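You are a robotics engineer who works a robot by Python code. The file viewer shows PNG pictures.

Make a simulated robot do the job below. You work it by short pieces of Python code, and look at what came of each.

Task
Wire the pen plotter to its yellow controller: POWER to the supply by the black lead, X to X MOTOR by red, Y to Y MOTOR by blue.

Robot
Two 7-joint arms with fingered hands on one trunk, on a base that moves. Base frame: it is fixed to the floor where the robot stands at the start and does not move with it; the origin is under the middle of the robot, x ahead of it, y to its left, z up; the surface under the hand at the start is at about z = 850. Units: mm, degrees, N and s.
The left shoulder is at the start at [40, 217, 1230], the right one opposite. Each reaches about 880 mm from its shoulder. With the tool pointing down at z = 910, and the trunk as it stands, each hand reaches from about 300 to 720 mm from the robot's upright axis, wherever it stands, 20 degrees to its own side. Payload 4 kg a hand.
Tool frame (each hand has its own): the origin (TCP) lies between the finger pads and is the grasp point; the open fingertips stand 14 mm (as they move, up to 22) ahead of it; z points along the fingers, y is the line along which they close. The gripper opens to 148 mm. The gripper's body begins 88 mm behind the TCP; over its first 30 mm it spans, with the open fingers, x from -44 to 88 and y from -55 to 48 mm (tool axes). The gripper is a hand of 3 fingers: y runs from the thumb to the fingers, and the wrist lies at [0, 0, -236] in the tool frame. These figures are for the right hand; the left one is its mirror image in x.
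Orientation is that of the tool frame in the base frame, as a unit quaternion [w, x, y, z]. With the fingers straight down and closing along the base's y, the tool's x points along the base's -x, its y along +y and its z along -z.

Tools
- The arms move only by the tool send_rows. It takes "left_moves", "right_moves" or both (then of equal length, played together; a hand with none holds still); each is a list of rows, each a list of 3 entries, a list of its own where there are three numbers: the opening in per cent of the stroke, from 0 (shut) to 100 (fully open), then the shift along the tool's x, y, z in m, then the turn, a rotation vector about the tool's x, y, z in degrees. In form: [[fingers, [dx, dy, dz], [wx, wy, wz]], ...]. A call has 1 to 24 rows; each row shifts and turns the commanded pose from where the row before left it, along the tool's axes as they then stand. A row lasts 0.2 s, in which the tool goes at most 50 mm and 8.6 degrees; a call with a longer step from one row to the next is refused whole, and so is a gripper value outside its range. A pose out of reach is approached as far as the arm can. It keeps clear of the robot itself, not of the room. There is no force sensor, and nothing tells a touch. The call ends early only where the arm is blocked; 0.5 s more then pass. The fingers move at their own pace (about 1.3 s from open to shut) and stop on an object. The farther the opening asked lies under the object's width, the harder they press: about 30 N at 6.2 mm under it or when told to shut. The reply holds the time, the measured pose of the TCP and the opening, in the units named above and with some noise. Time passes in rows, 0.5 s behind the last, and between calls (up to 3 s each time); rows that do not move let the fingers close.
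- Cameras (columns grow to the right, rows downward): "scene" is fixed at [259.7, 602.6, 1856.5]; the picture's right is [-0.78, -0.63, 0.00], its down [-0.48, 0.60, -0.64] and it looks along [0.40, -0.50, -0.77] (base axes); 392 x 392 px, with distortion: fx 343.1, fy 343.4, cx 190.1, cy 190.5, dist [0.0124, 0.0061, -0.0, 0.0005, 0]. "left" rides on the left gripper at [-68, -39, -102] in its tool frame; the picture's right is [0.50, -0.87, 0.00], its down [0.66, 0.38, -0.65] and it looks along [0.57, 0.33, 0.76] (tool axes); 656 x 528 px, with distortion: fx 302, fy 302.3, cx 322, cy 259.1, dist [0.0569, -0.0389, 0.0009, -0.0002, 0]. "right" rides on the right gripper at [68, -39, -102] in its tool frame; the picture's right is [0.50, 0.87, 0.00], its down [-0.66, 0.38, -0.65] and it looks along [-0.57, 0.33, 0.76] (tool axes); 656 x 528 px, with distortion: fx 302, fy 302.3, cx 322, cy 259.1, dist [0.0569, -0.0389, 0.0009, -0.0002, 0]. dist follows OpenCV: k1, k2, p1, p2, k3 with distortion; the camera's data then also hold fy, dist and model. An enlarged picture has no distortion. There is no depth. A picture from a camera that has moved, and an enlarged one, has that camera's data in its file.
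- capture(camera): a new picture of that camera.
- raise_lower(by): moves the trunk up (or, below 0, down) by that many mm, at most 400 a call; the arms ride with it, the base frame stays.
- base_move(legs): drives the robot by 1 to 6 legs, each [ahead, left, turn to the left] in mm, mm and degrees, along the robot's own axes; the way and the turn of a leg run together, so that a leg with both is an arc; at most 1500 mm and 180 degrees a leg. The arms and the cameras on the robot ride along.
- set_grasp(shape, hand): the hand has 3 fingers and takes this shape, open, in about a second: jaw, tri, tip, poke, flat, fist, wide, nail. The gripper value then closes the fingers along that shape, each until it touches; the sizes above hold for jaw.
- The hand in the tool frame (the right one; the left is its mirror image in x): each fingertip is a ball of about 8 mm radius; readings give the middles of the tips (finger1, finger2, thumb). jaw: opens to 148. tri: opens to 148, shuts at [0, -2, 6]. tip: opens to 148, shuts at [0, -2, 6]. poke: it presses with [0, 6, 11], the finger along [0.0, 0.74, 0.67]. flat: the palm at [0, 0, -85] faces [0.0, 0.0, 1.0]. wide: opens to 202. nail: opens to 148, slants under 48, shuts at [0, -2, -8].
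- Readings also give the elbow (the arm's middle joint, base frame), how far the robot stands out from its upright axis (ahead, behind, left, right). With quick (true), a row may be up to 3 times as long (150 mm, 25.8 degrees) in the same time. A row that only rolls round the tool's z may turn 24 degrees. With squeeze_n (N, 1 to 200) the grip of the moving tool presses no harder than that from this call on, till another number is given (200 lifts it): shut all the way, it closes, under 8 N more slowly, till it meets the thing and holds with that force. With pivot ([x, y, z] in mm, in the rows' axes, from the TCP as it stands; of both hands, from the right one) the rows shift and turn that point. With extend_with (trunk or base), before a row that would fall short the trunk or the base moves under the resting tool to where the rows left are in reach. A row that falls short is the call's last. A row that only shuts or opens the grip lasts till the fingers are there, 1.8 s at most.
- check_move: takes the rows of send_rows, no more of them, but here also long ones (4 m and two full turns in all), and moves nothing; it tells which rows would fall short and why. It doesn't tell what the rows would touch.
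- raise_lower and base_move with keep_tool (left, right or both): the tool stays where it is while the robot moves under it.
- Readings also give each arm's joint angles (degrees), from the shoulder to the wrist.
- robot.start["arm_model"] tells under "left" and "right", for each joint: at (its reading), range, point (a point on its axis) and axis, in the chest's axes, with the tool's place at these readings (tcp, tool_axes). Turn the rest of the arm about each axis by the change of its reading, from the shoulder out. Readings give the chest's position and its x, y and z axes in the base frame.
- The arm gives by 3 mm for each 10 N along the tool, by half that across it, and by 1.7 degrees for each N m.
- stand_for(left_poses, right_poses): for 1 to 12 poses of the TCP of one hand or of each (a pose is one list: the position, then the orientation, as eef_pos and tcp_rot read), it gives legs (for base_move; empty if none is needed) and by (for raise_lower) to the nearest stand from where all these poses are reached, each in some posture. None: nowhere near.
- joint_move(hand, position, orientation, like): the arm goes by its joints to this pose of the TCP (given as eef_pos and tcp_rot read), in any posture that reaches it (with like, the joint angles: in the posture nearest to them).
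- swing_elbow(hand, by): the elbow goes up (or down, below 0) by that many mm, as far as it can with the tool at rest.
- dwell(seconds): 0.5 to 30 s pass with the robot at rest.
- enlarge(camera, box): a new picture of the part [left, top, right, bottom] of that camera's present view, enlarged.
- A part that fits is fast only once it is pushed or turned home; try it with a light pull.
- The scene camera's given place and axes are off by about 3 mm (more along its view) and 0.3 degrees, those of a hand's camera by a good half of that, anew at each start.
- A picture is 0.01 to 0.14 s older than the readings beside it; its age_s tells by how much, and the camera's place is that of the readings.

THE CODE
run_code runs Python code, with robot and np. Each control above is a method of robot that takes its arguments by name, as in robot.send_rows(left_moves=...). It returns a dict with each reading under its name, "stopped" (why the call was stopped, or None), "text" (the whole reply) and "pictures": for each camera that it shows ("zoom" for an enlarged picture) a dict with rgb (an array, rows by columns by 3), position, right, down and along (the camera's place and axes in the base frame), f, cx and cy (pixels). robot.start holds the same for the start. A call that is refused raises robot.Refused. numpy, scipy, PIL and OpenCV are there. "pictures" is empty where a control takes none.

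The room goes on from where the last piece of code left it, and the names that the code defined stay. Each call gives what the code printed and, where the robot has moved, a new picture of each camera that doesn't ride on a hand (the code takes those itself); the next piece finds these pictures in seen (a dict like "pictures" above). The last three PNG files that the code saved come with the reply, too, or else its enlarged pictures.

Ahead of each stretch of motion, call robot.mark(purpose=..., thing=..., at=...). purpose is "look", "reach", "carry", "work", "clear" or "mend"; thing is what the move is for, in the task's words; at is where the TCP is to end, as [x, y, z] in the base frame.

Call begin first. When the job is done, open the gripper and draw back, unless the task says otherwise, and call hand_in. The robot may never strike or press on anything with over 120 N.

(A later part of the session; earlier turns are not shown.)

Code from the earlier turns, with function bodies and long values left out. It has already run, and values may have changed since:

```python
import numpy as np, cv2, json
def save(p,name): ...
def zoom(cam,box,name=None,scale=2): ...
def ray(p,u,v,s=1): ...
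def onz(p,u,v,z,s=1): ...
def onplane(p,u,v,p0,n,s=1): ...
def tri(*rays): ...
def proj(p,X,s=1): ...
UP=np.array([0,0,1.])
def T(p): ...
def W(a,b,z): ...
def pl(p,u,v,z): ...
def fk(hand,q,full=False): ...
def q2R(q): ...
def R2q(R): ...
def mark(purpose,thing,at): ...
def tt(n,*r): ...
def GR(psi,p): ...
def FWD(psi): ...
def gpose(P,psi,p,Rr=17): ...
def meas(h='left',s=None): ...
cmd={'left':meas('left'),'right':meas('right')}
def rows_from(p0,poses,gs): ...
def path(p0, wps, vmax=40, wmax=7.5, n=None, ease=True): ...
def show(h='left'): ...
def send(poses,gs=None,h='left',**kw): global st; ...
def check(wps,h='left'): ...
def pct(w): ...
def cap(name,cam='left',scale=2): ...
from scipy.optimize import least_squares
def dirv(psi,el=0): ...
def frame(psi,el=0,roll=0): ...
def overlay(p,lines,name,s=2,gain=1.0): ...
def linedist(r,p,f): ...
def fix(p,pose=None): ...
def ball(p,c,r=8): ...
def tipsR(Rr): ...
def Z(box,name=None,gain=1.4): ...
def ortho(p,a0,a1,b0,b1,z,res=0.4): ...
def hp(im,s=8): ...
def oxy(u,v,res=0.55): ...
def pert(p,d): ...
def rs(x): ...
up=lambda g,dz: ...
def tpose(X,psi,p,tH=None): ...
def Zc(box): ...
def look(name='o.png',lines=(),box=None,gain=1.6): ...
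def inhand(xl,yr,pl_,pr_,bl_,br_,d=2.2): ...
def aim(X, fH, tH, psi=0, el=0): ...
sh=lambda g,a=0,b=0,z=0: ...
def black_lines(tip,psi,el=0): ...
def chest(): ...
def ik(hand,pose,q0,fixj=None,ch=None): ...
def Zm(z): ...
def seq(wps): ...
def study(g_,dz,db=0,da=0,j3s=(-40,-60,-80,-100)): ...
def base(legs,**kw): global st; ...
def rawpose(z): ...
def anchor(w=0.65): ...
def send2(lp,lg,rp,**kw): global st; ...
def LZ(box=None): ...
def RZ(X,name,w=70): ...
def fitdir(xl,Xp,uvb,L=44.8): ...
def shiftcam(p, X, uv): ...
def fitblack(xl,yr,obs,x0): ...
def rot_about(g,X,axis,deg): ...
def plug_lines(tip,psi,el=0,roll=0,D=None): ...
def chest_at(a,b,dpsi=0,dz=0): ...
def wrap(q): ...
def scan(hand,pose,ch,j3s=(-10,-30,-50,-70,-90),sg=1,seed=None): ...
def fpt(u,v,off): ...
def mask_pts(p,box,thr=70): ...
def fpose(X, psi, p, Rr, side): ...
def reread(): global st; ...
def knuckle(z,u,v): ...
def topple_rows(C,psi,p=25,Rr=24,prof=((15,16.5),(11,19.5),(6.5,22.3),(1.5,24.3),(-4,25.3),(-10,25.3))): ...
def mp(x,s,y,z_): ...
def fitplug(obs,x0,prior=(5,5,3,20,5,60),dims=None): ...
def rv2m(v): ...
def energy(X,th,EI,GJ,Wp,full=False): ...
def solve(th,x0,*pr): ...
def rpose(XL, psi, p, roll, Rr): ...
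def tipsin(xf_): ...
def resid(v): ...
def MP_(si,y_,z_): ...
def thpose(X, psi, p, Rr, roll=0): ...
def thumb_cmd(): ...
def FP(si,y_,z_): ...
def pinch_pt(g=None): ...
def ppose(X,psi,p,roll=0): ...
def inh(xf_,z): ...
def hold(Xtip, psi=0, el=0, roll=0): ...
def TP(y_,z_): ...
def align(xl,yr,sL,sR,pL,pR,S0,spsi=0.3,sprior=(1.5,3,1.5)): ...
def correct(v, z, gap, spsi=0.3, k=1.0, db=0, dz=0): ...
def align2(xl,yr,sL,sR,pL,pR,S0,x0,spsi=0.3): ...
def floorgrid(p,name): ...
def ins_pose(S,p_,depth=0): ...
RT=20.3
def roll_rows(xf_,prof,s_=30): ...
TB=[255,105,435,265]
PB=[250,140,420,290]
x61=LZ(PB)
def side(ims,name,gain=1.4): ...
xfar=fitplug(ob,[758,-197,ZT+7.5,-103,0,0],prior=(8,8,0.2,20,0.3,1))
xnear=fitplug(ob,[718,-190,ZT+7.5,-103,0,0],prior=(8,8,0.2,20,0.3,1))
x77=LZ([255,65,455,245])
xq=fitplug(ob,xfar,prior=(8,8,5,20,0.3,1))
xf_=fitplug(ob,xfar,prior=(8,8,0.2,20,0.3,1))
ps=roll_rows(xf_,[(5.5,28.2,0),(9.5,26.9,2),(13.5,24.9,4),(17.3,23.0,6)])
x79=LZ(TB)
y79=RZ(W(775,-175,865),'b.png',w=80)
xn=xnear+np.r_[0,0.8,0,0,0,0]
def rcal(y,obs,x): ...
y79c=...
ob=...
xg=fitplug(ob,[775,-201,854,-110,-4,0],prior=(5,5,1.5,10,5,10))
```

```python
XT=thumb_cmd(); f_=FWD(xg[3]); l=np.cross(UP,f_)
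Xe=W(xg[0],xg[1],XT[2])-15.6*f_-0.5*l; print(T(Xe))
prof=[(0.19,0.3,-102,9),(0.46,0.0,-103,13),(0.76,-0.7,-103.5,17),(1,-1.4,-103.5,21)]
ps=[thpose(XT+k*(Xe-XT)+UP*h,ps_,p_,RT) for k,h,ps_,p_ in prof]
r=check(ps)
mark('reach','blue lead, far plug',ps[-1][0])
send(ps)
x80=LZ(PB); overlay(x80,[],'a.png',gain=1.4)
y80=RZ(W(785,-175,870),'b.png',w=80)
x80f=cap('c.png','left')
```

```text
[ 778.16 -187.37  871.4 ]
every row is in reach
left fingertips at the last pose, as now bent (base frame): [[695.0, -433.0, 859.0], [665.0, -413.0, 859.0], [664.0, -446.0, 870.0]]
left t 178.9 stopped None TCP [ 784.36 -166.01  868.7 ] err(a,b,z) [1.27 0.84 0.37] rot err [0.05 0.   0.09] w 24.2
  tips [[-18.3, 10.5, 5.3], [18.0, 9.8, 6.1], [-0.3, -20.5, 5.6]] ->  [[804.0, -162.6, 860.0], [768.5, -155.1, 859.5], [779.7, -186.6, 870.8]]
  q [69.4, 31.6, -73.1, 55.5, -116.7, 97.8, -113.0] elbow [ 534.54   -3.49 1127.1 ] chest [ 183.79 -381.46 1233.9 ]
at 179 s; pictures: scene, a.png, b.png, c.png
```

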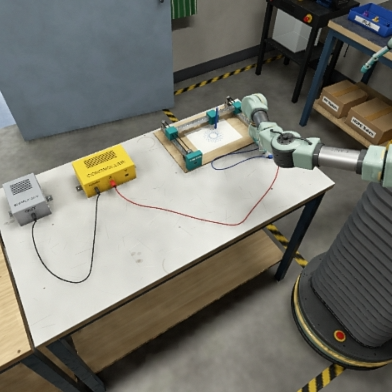

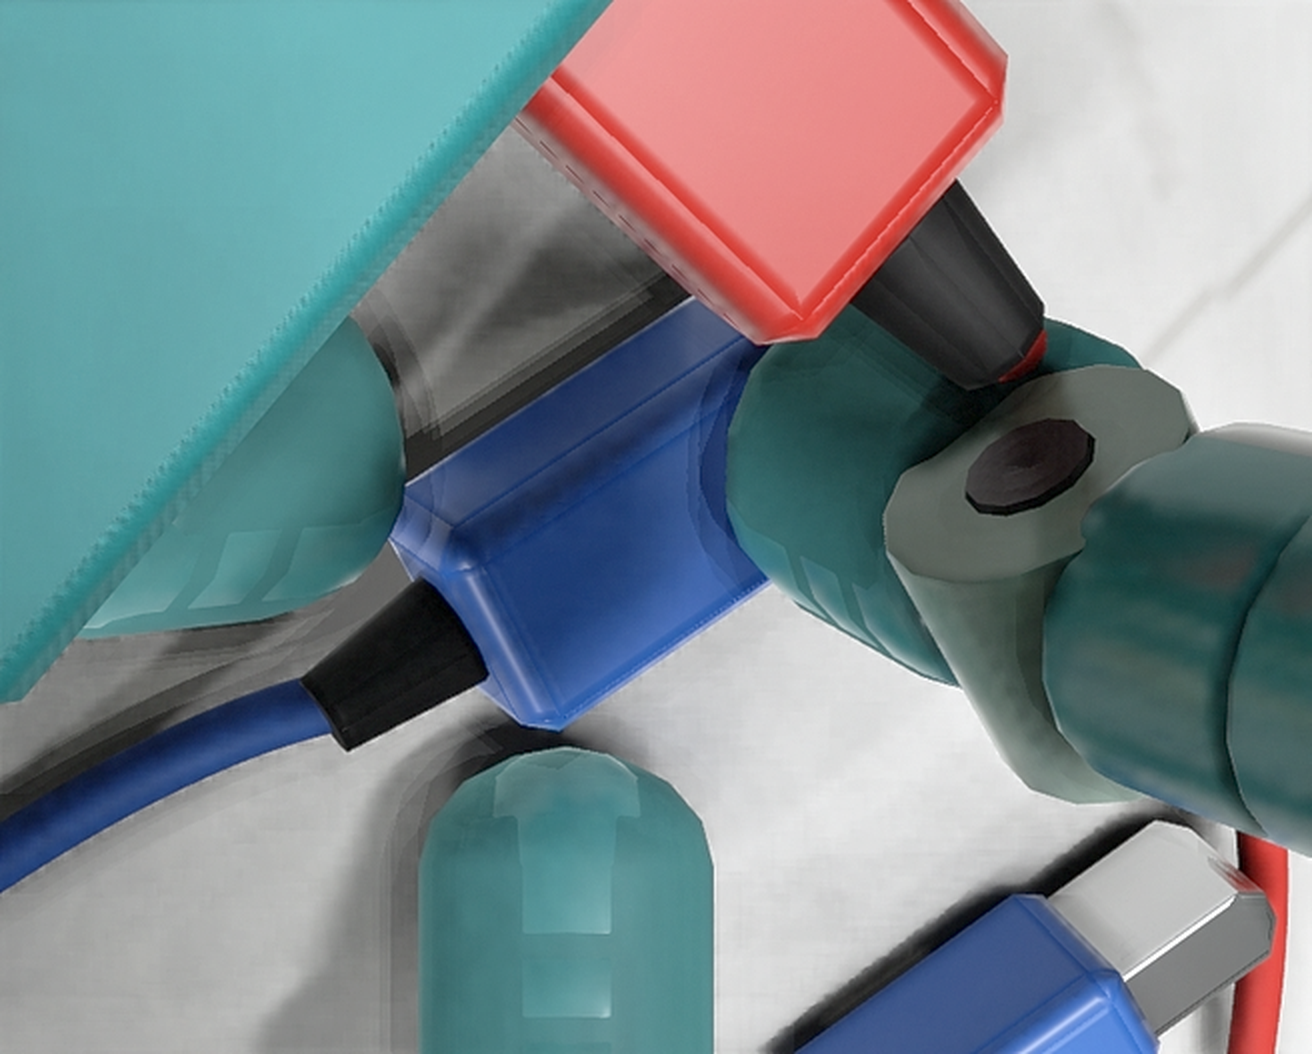

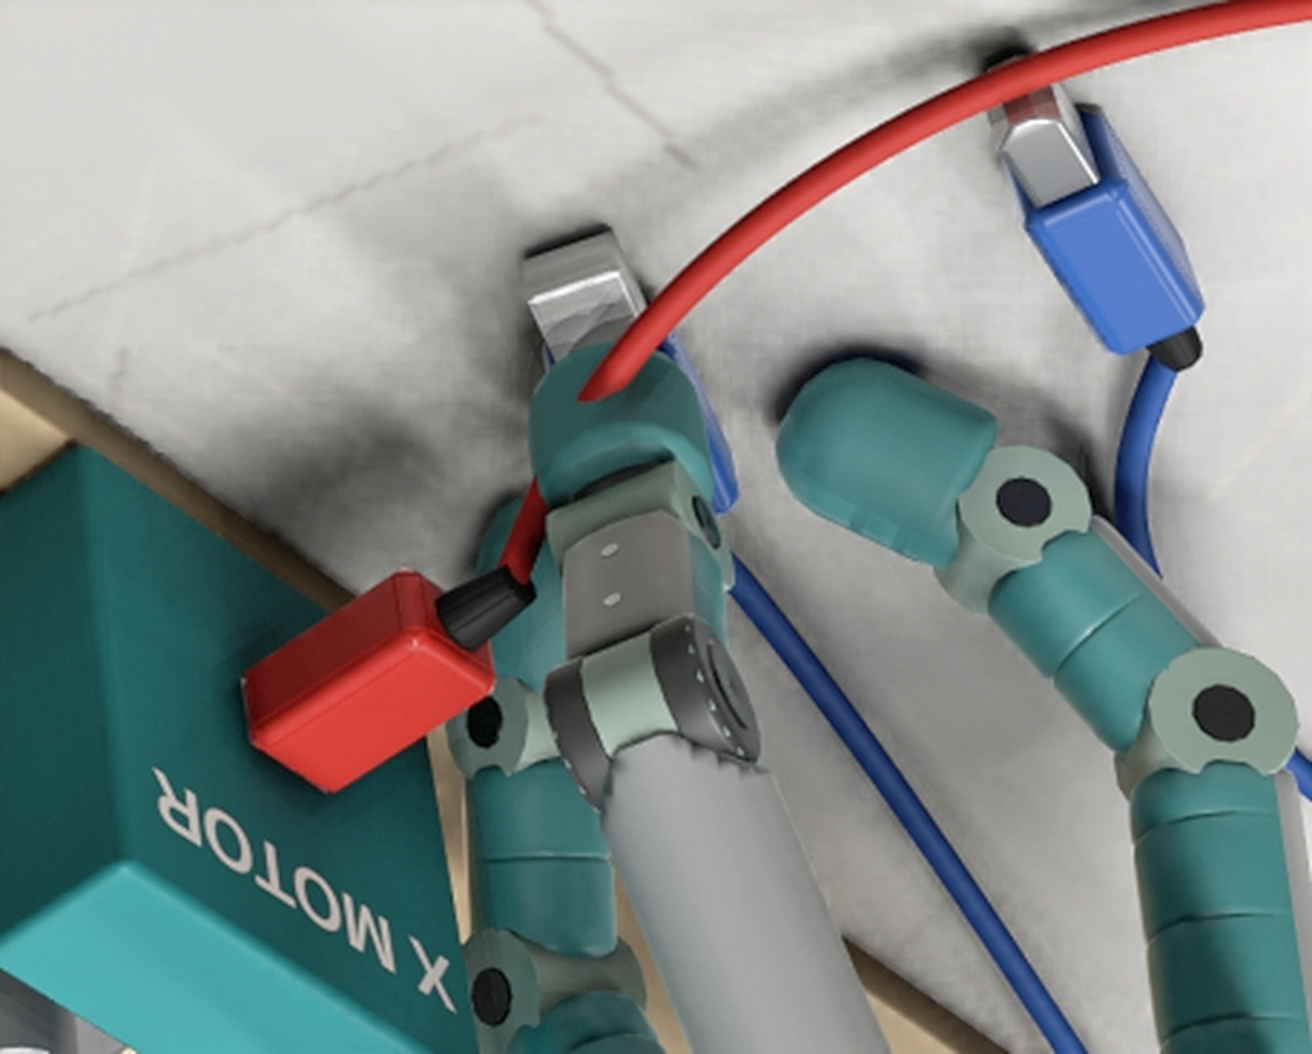

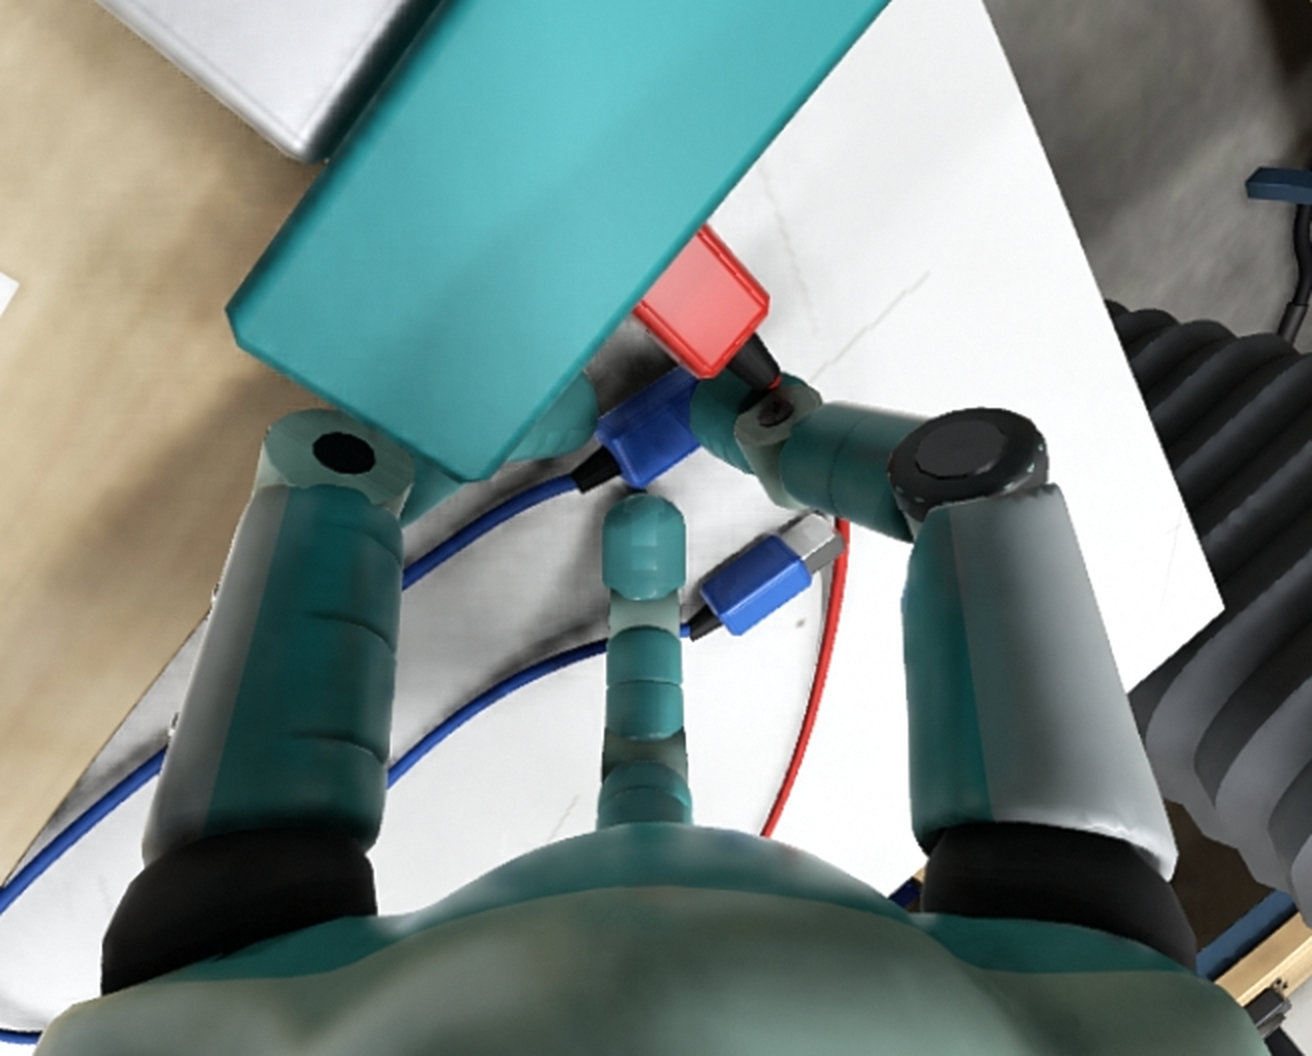

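```python
y80c=rcal(y80,[((1002,135),MP_(0,1,1)),((1058,116),MP_(0,-1,1)),((1037,205),MP_(1,1,1)),((1098,182),MP_(1,-1,1)),((1184,354),MP_(2,0,0))],xn)
ob=[(x80,(325,716),FP(2,0,0)),(x80,(480,568),(38,5.7,6.1)),(x80,(562,712),(38,-5.7,6.1)),(y80c,(531,303),FP(0,1,1)),(y80c,(620,272),FP(0,-1,1))]
xg=fitplug(ob,[773,-202,853.5,-110,-6,0],prior=(5,5,1.5,10,5,10))
tipsin(xg); print('thumb cmd',T(thumb_cmd())); _=inh(xg,x80)
ob=[(x61,(873,258),FP(0,1,1)),(x61,(825,231),FP(0,1,-1)),(x61,(331,798),FP(2,0,0)),(x61,(467,637),(38,5.7,6.1)),(x61,(562,767),(38,-5.7,6.1))]
xr=fitplug(ob,[596.3,-17.8,853,-91,-8,0],prior=(5,5,1.0,10,3,10)); _=inh(xr,x61)
overlay(x80,plug_lines(W(*xg[:3]),*xg[3:]),'a.png',gain=1.3)
print('block corner',T(onz(fix(x80f,x80['cmd']),490,484,925.5,2)))
```

```text
right cam shift [0.6 3.9] res [-4. 12.  1.  2.  0. -1.  0. -6.  3. -8.]
fit [ 772.8 -202.9  854.2 -109.1   -1.6   -3.2] res px [-1.  0.  0.  1.  0. -0. -3. -1.  2.  0.]
L plug frame: back 48.4 left 16.1 up 5.4 | level: x 16.3 h 11.6 (axis h 7.1)
R plug frame: back 43.9 left -19.9 up 3.0 | level: x -19.7 h 11.1 (axis h 7.0)
T plug frame: back 18.1 left 0.4 up 16.2 | level: x 1.3 h 22.4 (axis h 6.3)
thumb cmd [ 778.16 -187.37  870.  ]
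in hand: tip [  2.7 -30.3  26.7] f [ 0.1  -0.92  0.38] l [-0.99 -0.07  0.09] rel pitch 22.6
fit [596.4 -18.7 853.3 -88.1  -5.6  -0.7] res px [ 6. -2. -5.  4.  1.  1. -3.  3.  1. -6.]
in hand: tip [  0.6 -26.4  28.4] f [-0.04 -0.89  0.45] l [-1.    0.04 -0.  ] rel pitch 26.7
block corner [ 830.67 -165.86  925.5 ]
at 179 s; pictures: a.png
```

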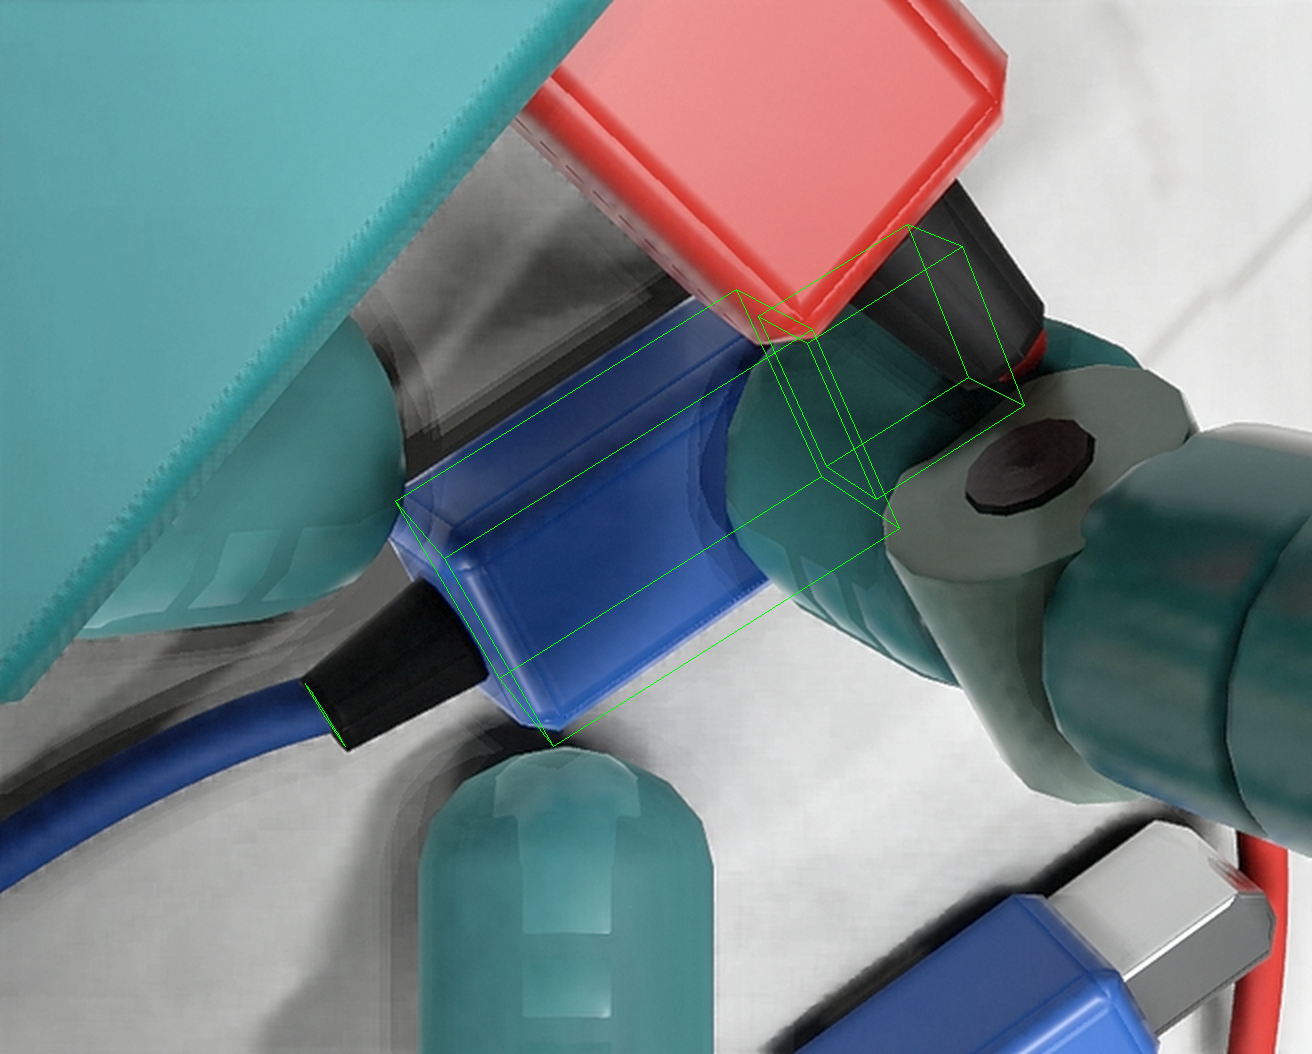

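```python
XT=thumb_cmd(); f_=FWD(-109); l=np.cross(UP,f_)
ps=[thpose(XT+3.5*f_-0.3*l-0.4*UP,-102,20.5,RT),thpose(XT+7.0*f_-0.6*l-1.3*UP,-100.5,20,RT)]
send(ps+[ps[-1]],[pct(25),pct(25),pct(4)],squeeze_n=8)
x81=LZ(PB); overlay(x81,[],'a.png',gain=1.4)
y81=RZ(W(785,-175,870),'b.png',w=80)
```

```text
left t 180.6 stopped None TCP [ 777.89 -172.14  867.3 ] err(a,b,z) [-1.27  0.87 -0.1 ] rot err [-0.09  0.2   0.  ] w 20.8
  tips [[-14.2, 6.9, 6.5], [13.4, 6.8, 5.4], [-1.2, -18.4, 5.4]] ->  [[792.6, -170.6, 858.8], [765.5, -165.2, 859.9], [775.6, -191.2, 868.6]]
  q [68.4, 32.6, -72.5, 59.7, -118.0, 96.5, -106.4] elbow [ 527.84    2.76 1121.4 ] chest [ 183.73 -381.59 1233.9 ]
at 181 s; pictures: scene, a.png, b.png
```

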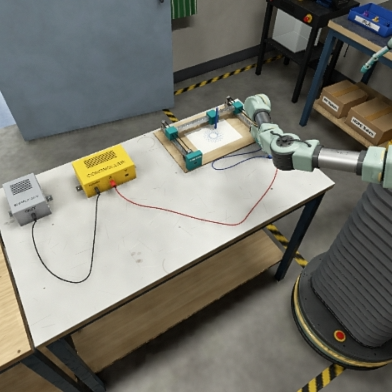

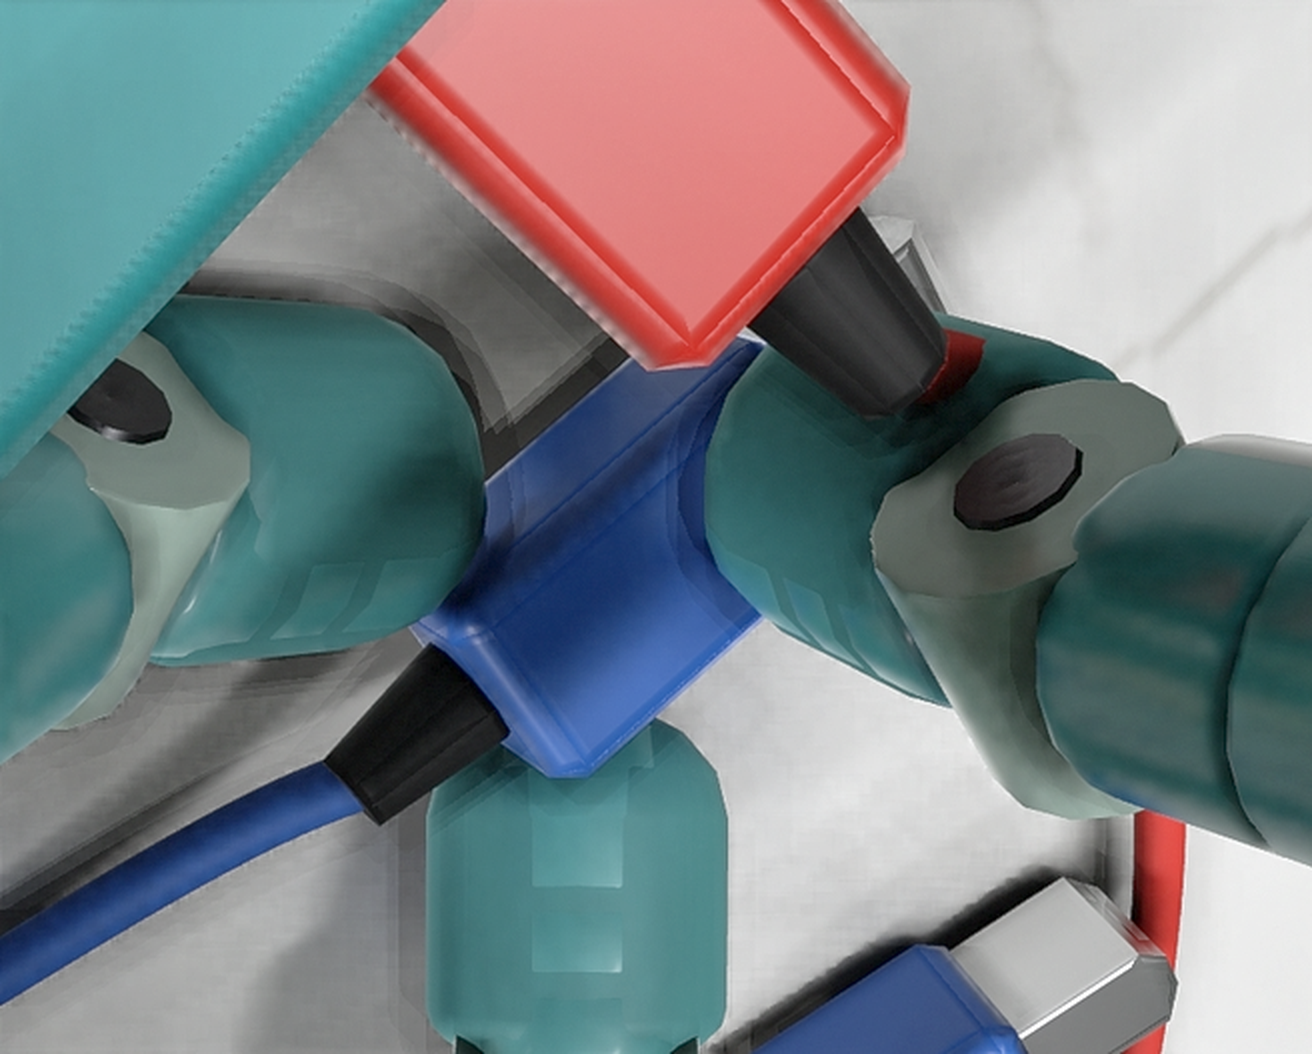

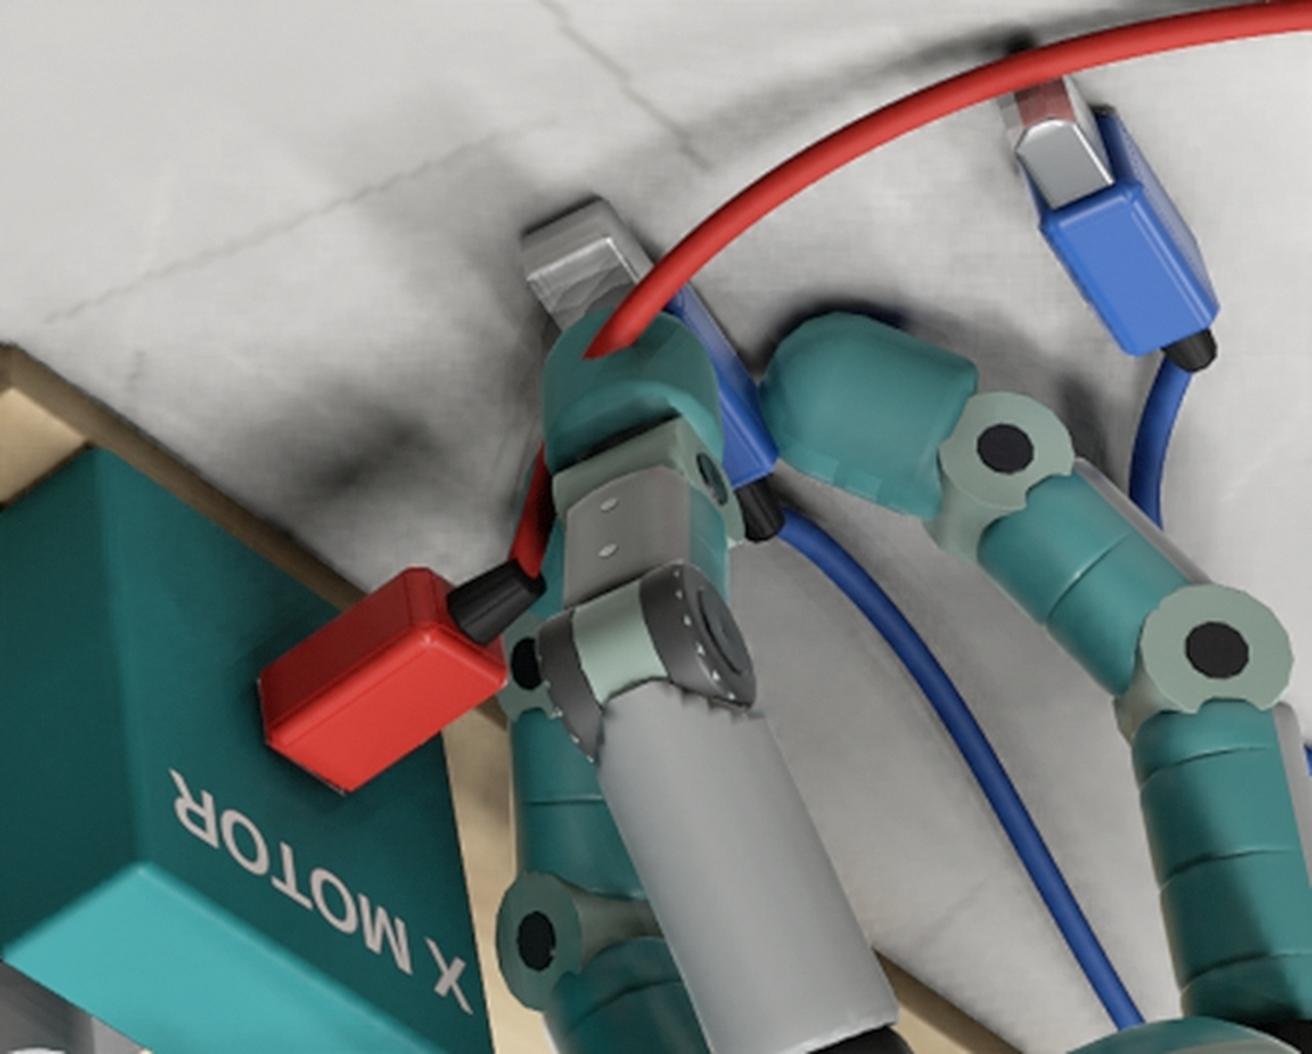

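```python
y81c=rcal(y81,[((1016,137),MP_(0,1,1)),((1072,118),MP_(0,-1,1)),((1051,207),MP_(1,1,1)),((1112,184),MP_(1,-1,1)),((1197,356),MP_(2,0,0))],xn)
ob=[(x81,(353,794),FP(2,0,0)),(x81,(490,630),(38,5.7,6.1)),(x81,(585,762),(38,-5.7,6.1)),(x81,(912,248),FP(0,1,1)),(x81,(915,221),TP(1,1)),(y81c,(527,278),FP(0,1,1)),(y81c,(608,238),FP(0,-1,1)),(y81c,(768,526),FP(2,0,0))]
xg=fitplug(ob,[773,-205,853.5,-102,-4,0],prior=(5,5,1.5,10,5,10))
tipsin(xg); print('thumb cmd',T(thumb_cmd()),'tcp',T(cmd['left'][0]),T(x81['cmd'][0])); _=inh(xg,x81)
overlay(x81,plug_lines(W(*xg[:3]),*xg[3:]),'a.png',gain=1.3)
x81f=cap('c.png','left')
print('block corner',T(onz(fix(x81f,x81['cmd']),400,484,925.5,2)))
```

```text
right cam shift [0.7 3.9] res [-4. 12.  1.  3.  0. -1.  0. -6.  3. -8.]
fit [ 771.7 -207.3  853.2 -101.3  -11.    -2. ] res px [-11.   9.   2.  -3.   3.  -0.  -0.  -5.   4.  -3.   1.  -1.   7.  -1.  -1.  -5.]
L plug frame: back 40.5 left 13.3 up -1.7 | level: x 13.3 h 10.4 (axis h 12.5)
R plug frame: back 40.6 left -14.3 up -1.5 | level: x -14.3 h 11.5 (axis h 12.5)
T plug frame: back 19.2 left 0.2 up 12.0 | level: x 0.6 h 20.2 (axis h 8.4)
thumb cmd [ 775.32 -193.79  868.7 ] tcp [ 779.17 -173.02  867.4 ] [ 778.05 -172.53  867.66]
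in hand: tip [ -0.1 -28.2  25.8] f [ 0.01 -0.85  0.52] l [-1.    0.    0.03] rel pitch 31.2
block corner [ 830.67 -165.6   925.5 ]
at 181 s; pictures: a.png, c.png
```

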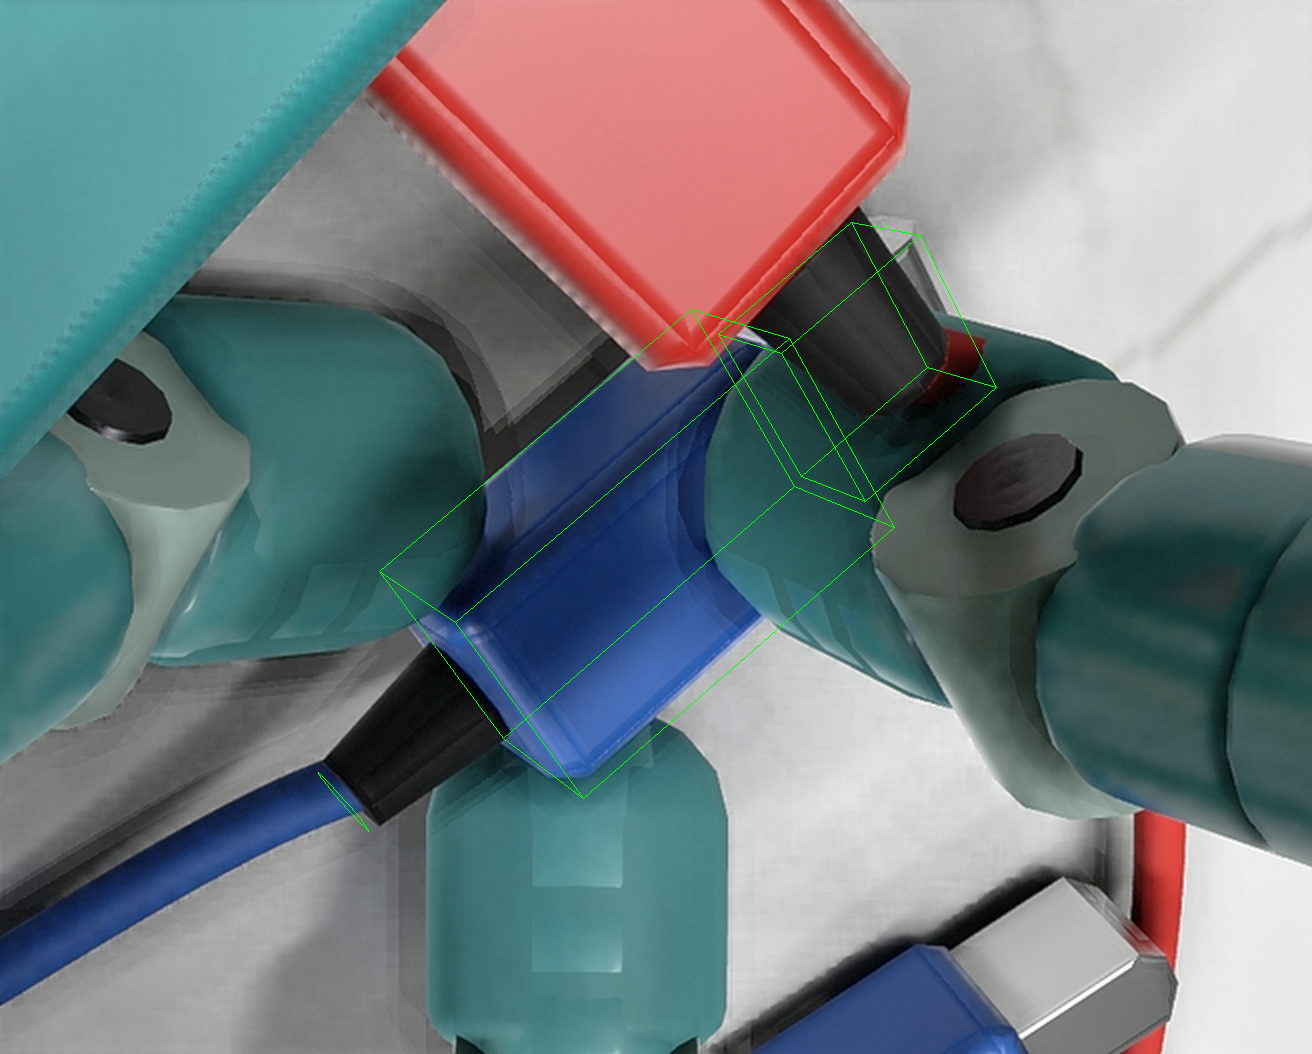

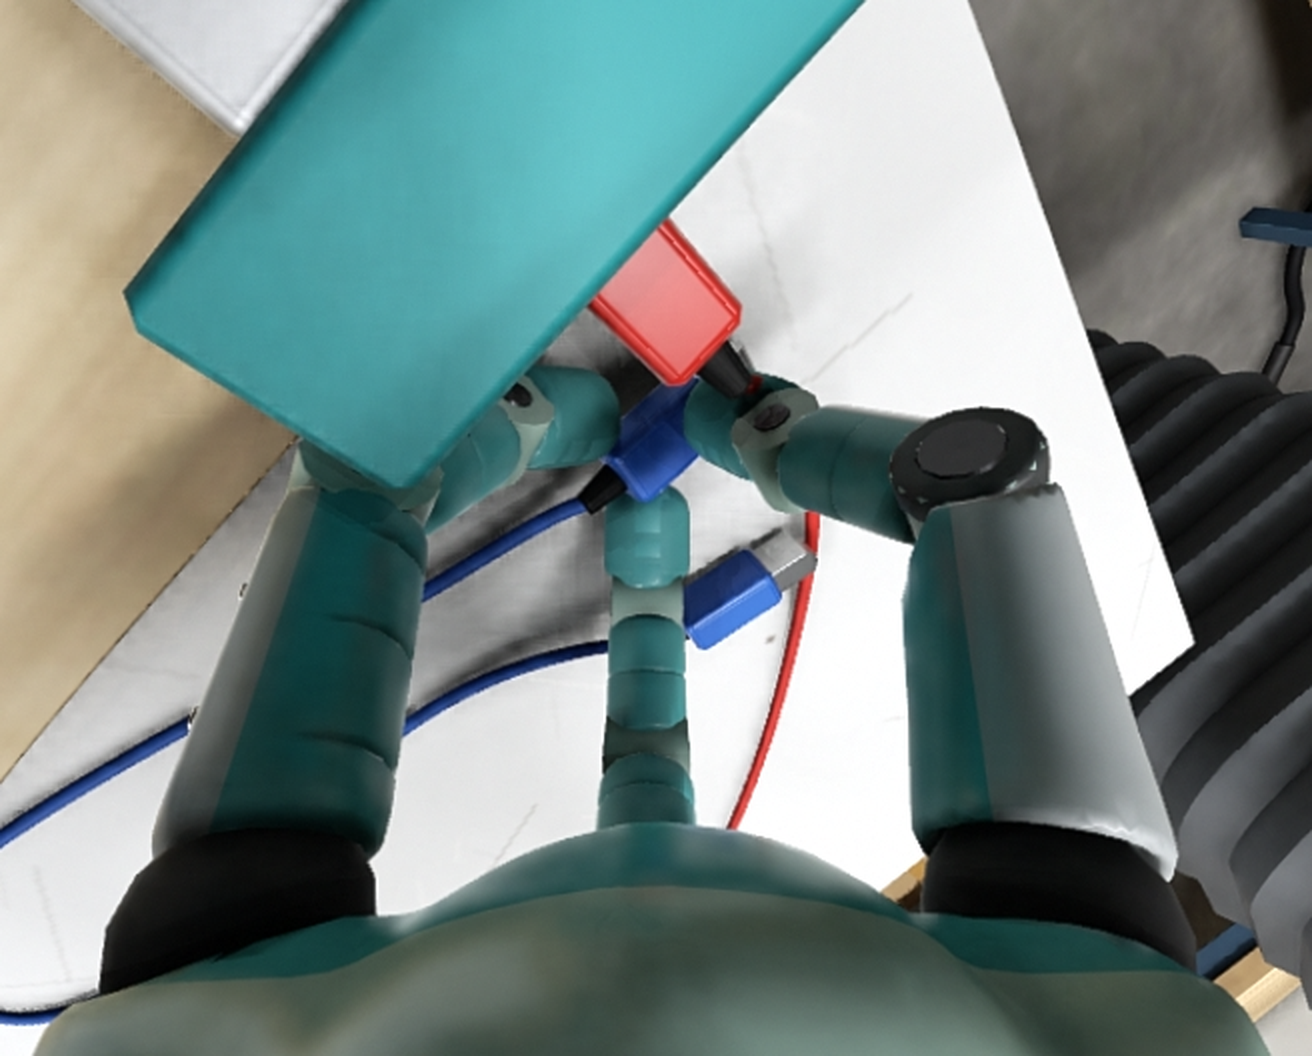

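```python
f_=FWD(-101.3); P0,R0_=cmd['left']; Xp=P0+R0_@np.array([0,3,6.])
def cpose(X,psi,p): 
    R=GR(psi,p); return (X-R@np.array([0,3,6.]),R)
ps=[cpose(Xp+0.6*UP,-100.5,20),cpose(Xp+3*f_+0.9*UP,-99.5,20),cpose(Xp+5.8*f_+0.6*UP,-98.7,20)]
mark('mend','blue lead, far plug',ps[-1][0])
send(ps,pct(25),squeeze_n=8)
x82=LZ(PB); overlay(x82,[],'a.png',gain=1.4)
y82=RZ(W(785,-175,870),'b.png',w=80)
```

```text
left t 182.3 stopped None TCP [ 777.41 -177.45  868.9 ] err(a,b,z) [-0.64  1.26  0.9 ] rot err [ 0.21  0.17 -0.11] w 25.2
  tips [[-18.0, 10.3, 5.6], [17.7, 10.3, 6.0], [0.0, -20.2, 6.0]] ->  [[796.4, -172.5, 860.1], [761.1, -167.2, 859.8], [774.2, -198.2, 870.1]]
  q [68.1, 32.9, -72.1, 61.7, -118.8, 95.9, -102.7] elbow [ 527.83    3.93 1121.6 ] chest [ 184.17 -381.32 1234.4 ]
at 182 s; pictures: scene, a.png, b.png
```

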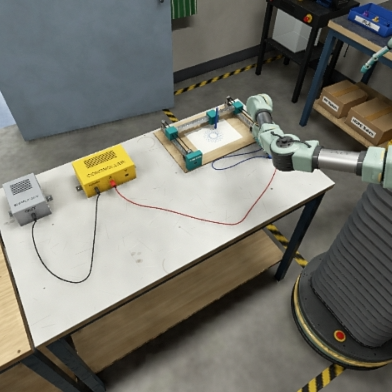

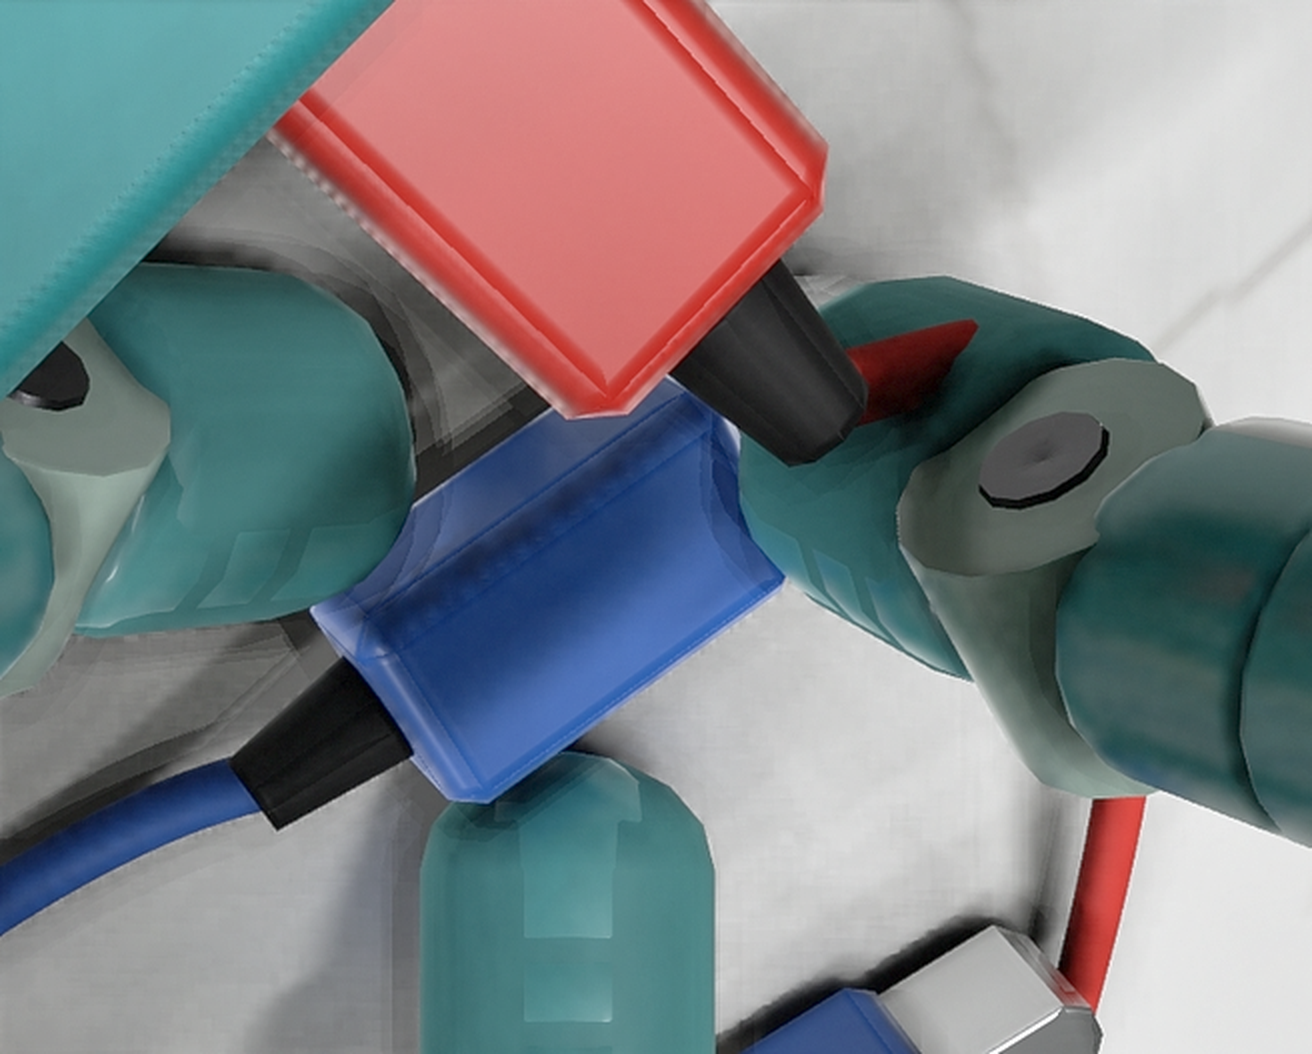

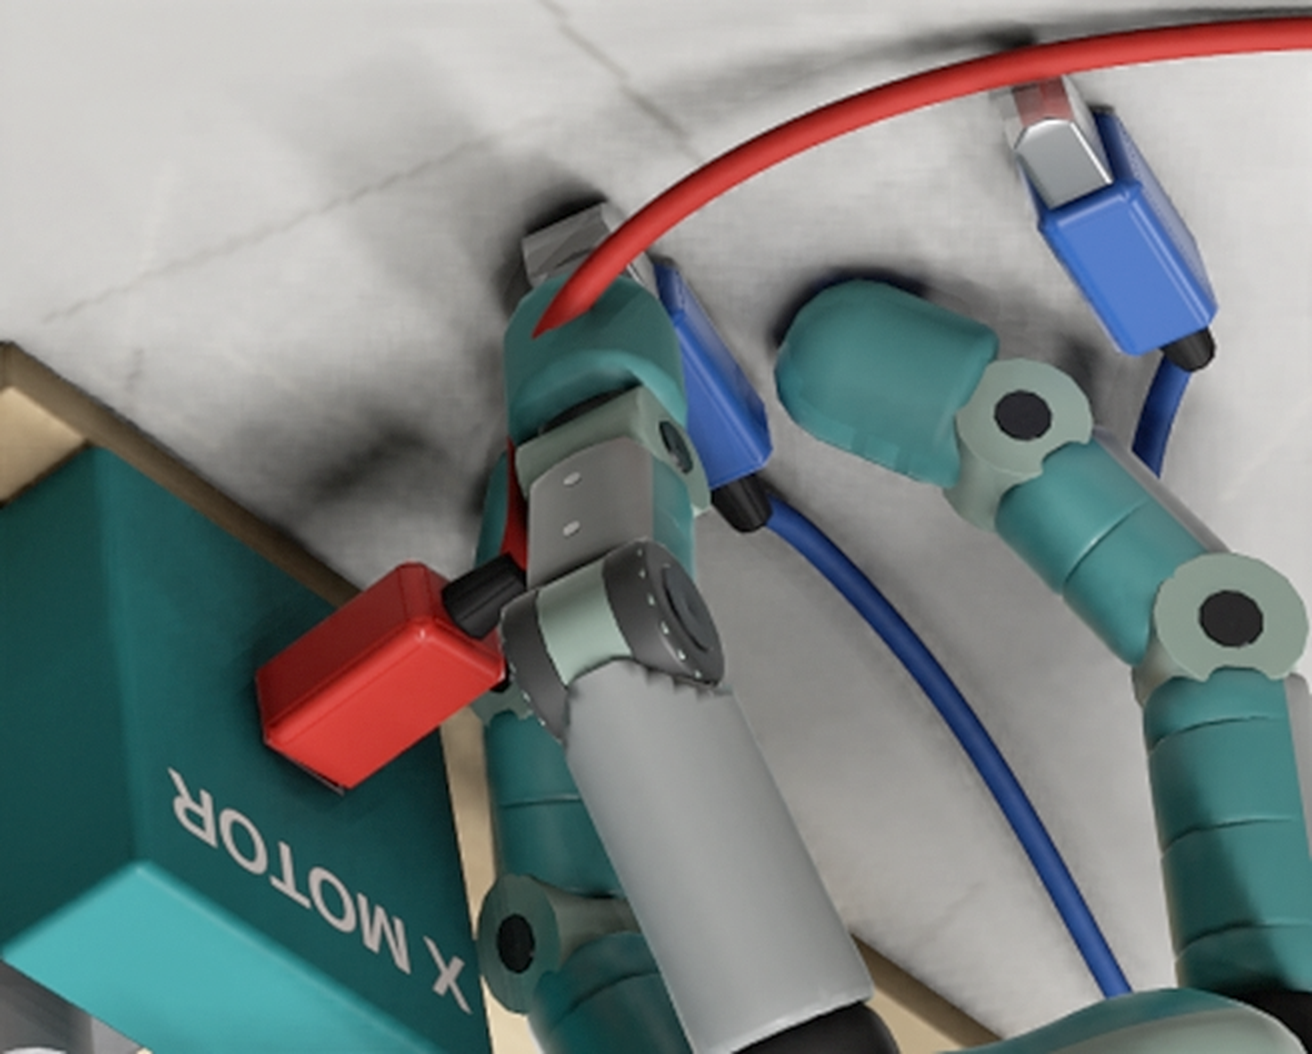

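```python
g0=cmd['left']
mark('reach','blue lead, far plug',g0[0])
send([g0],pct(4),squeeze_n=8)
x83=LZ(PB); overlay(x83,[],'a.png',gain=1.4)
y83=RZ(W(785,-175,870),'b.png',w=80)
```

```text
left t 183.4 stopped None TCP [ 777.83 -177.72  869.1 ] err(a,b,z) [-0.22  0.99  1.1 ] rot err [ 0.1   0.15 -0.1 ] w 15.4
  tips [[-13.8, 5.5, 5.8], [13.6, 7.0, 5.9], [-0.4, -13.5, 4.7]] ->  [[791.9, -176.7, 861.7], [765.1, -171.1, 861.2], [776.0, -191.9, 869.3]]
  q [68.0, 32.9, -72.1, 61.8, -118.7, 95.9, -102.7] elbow [ 523.35    0.78 1122.1 ] chest [ 183.84 -381.87 1234.4 ]
at 184 s; pictures: scene, a.png, b.png
```

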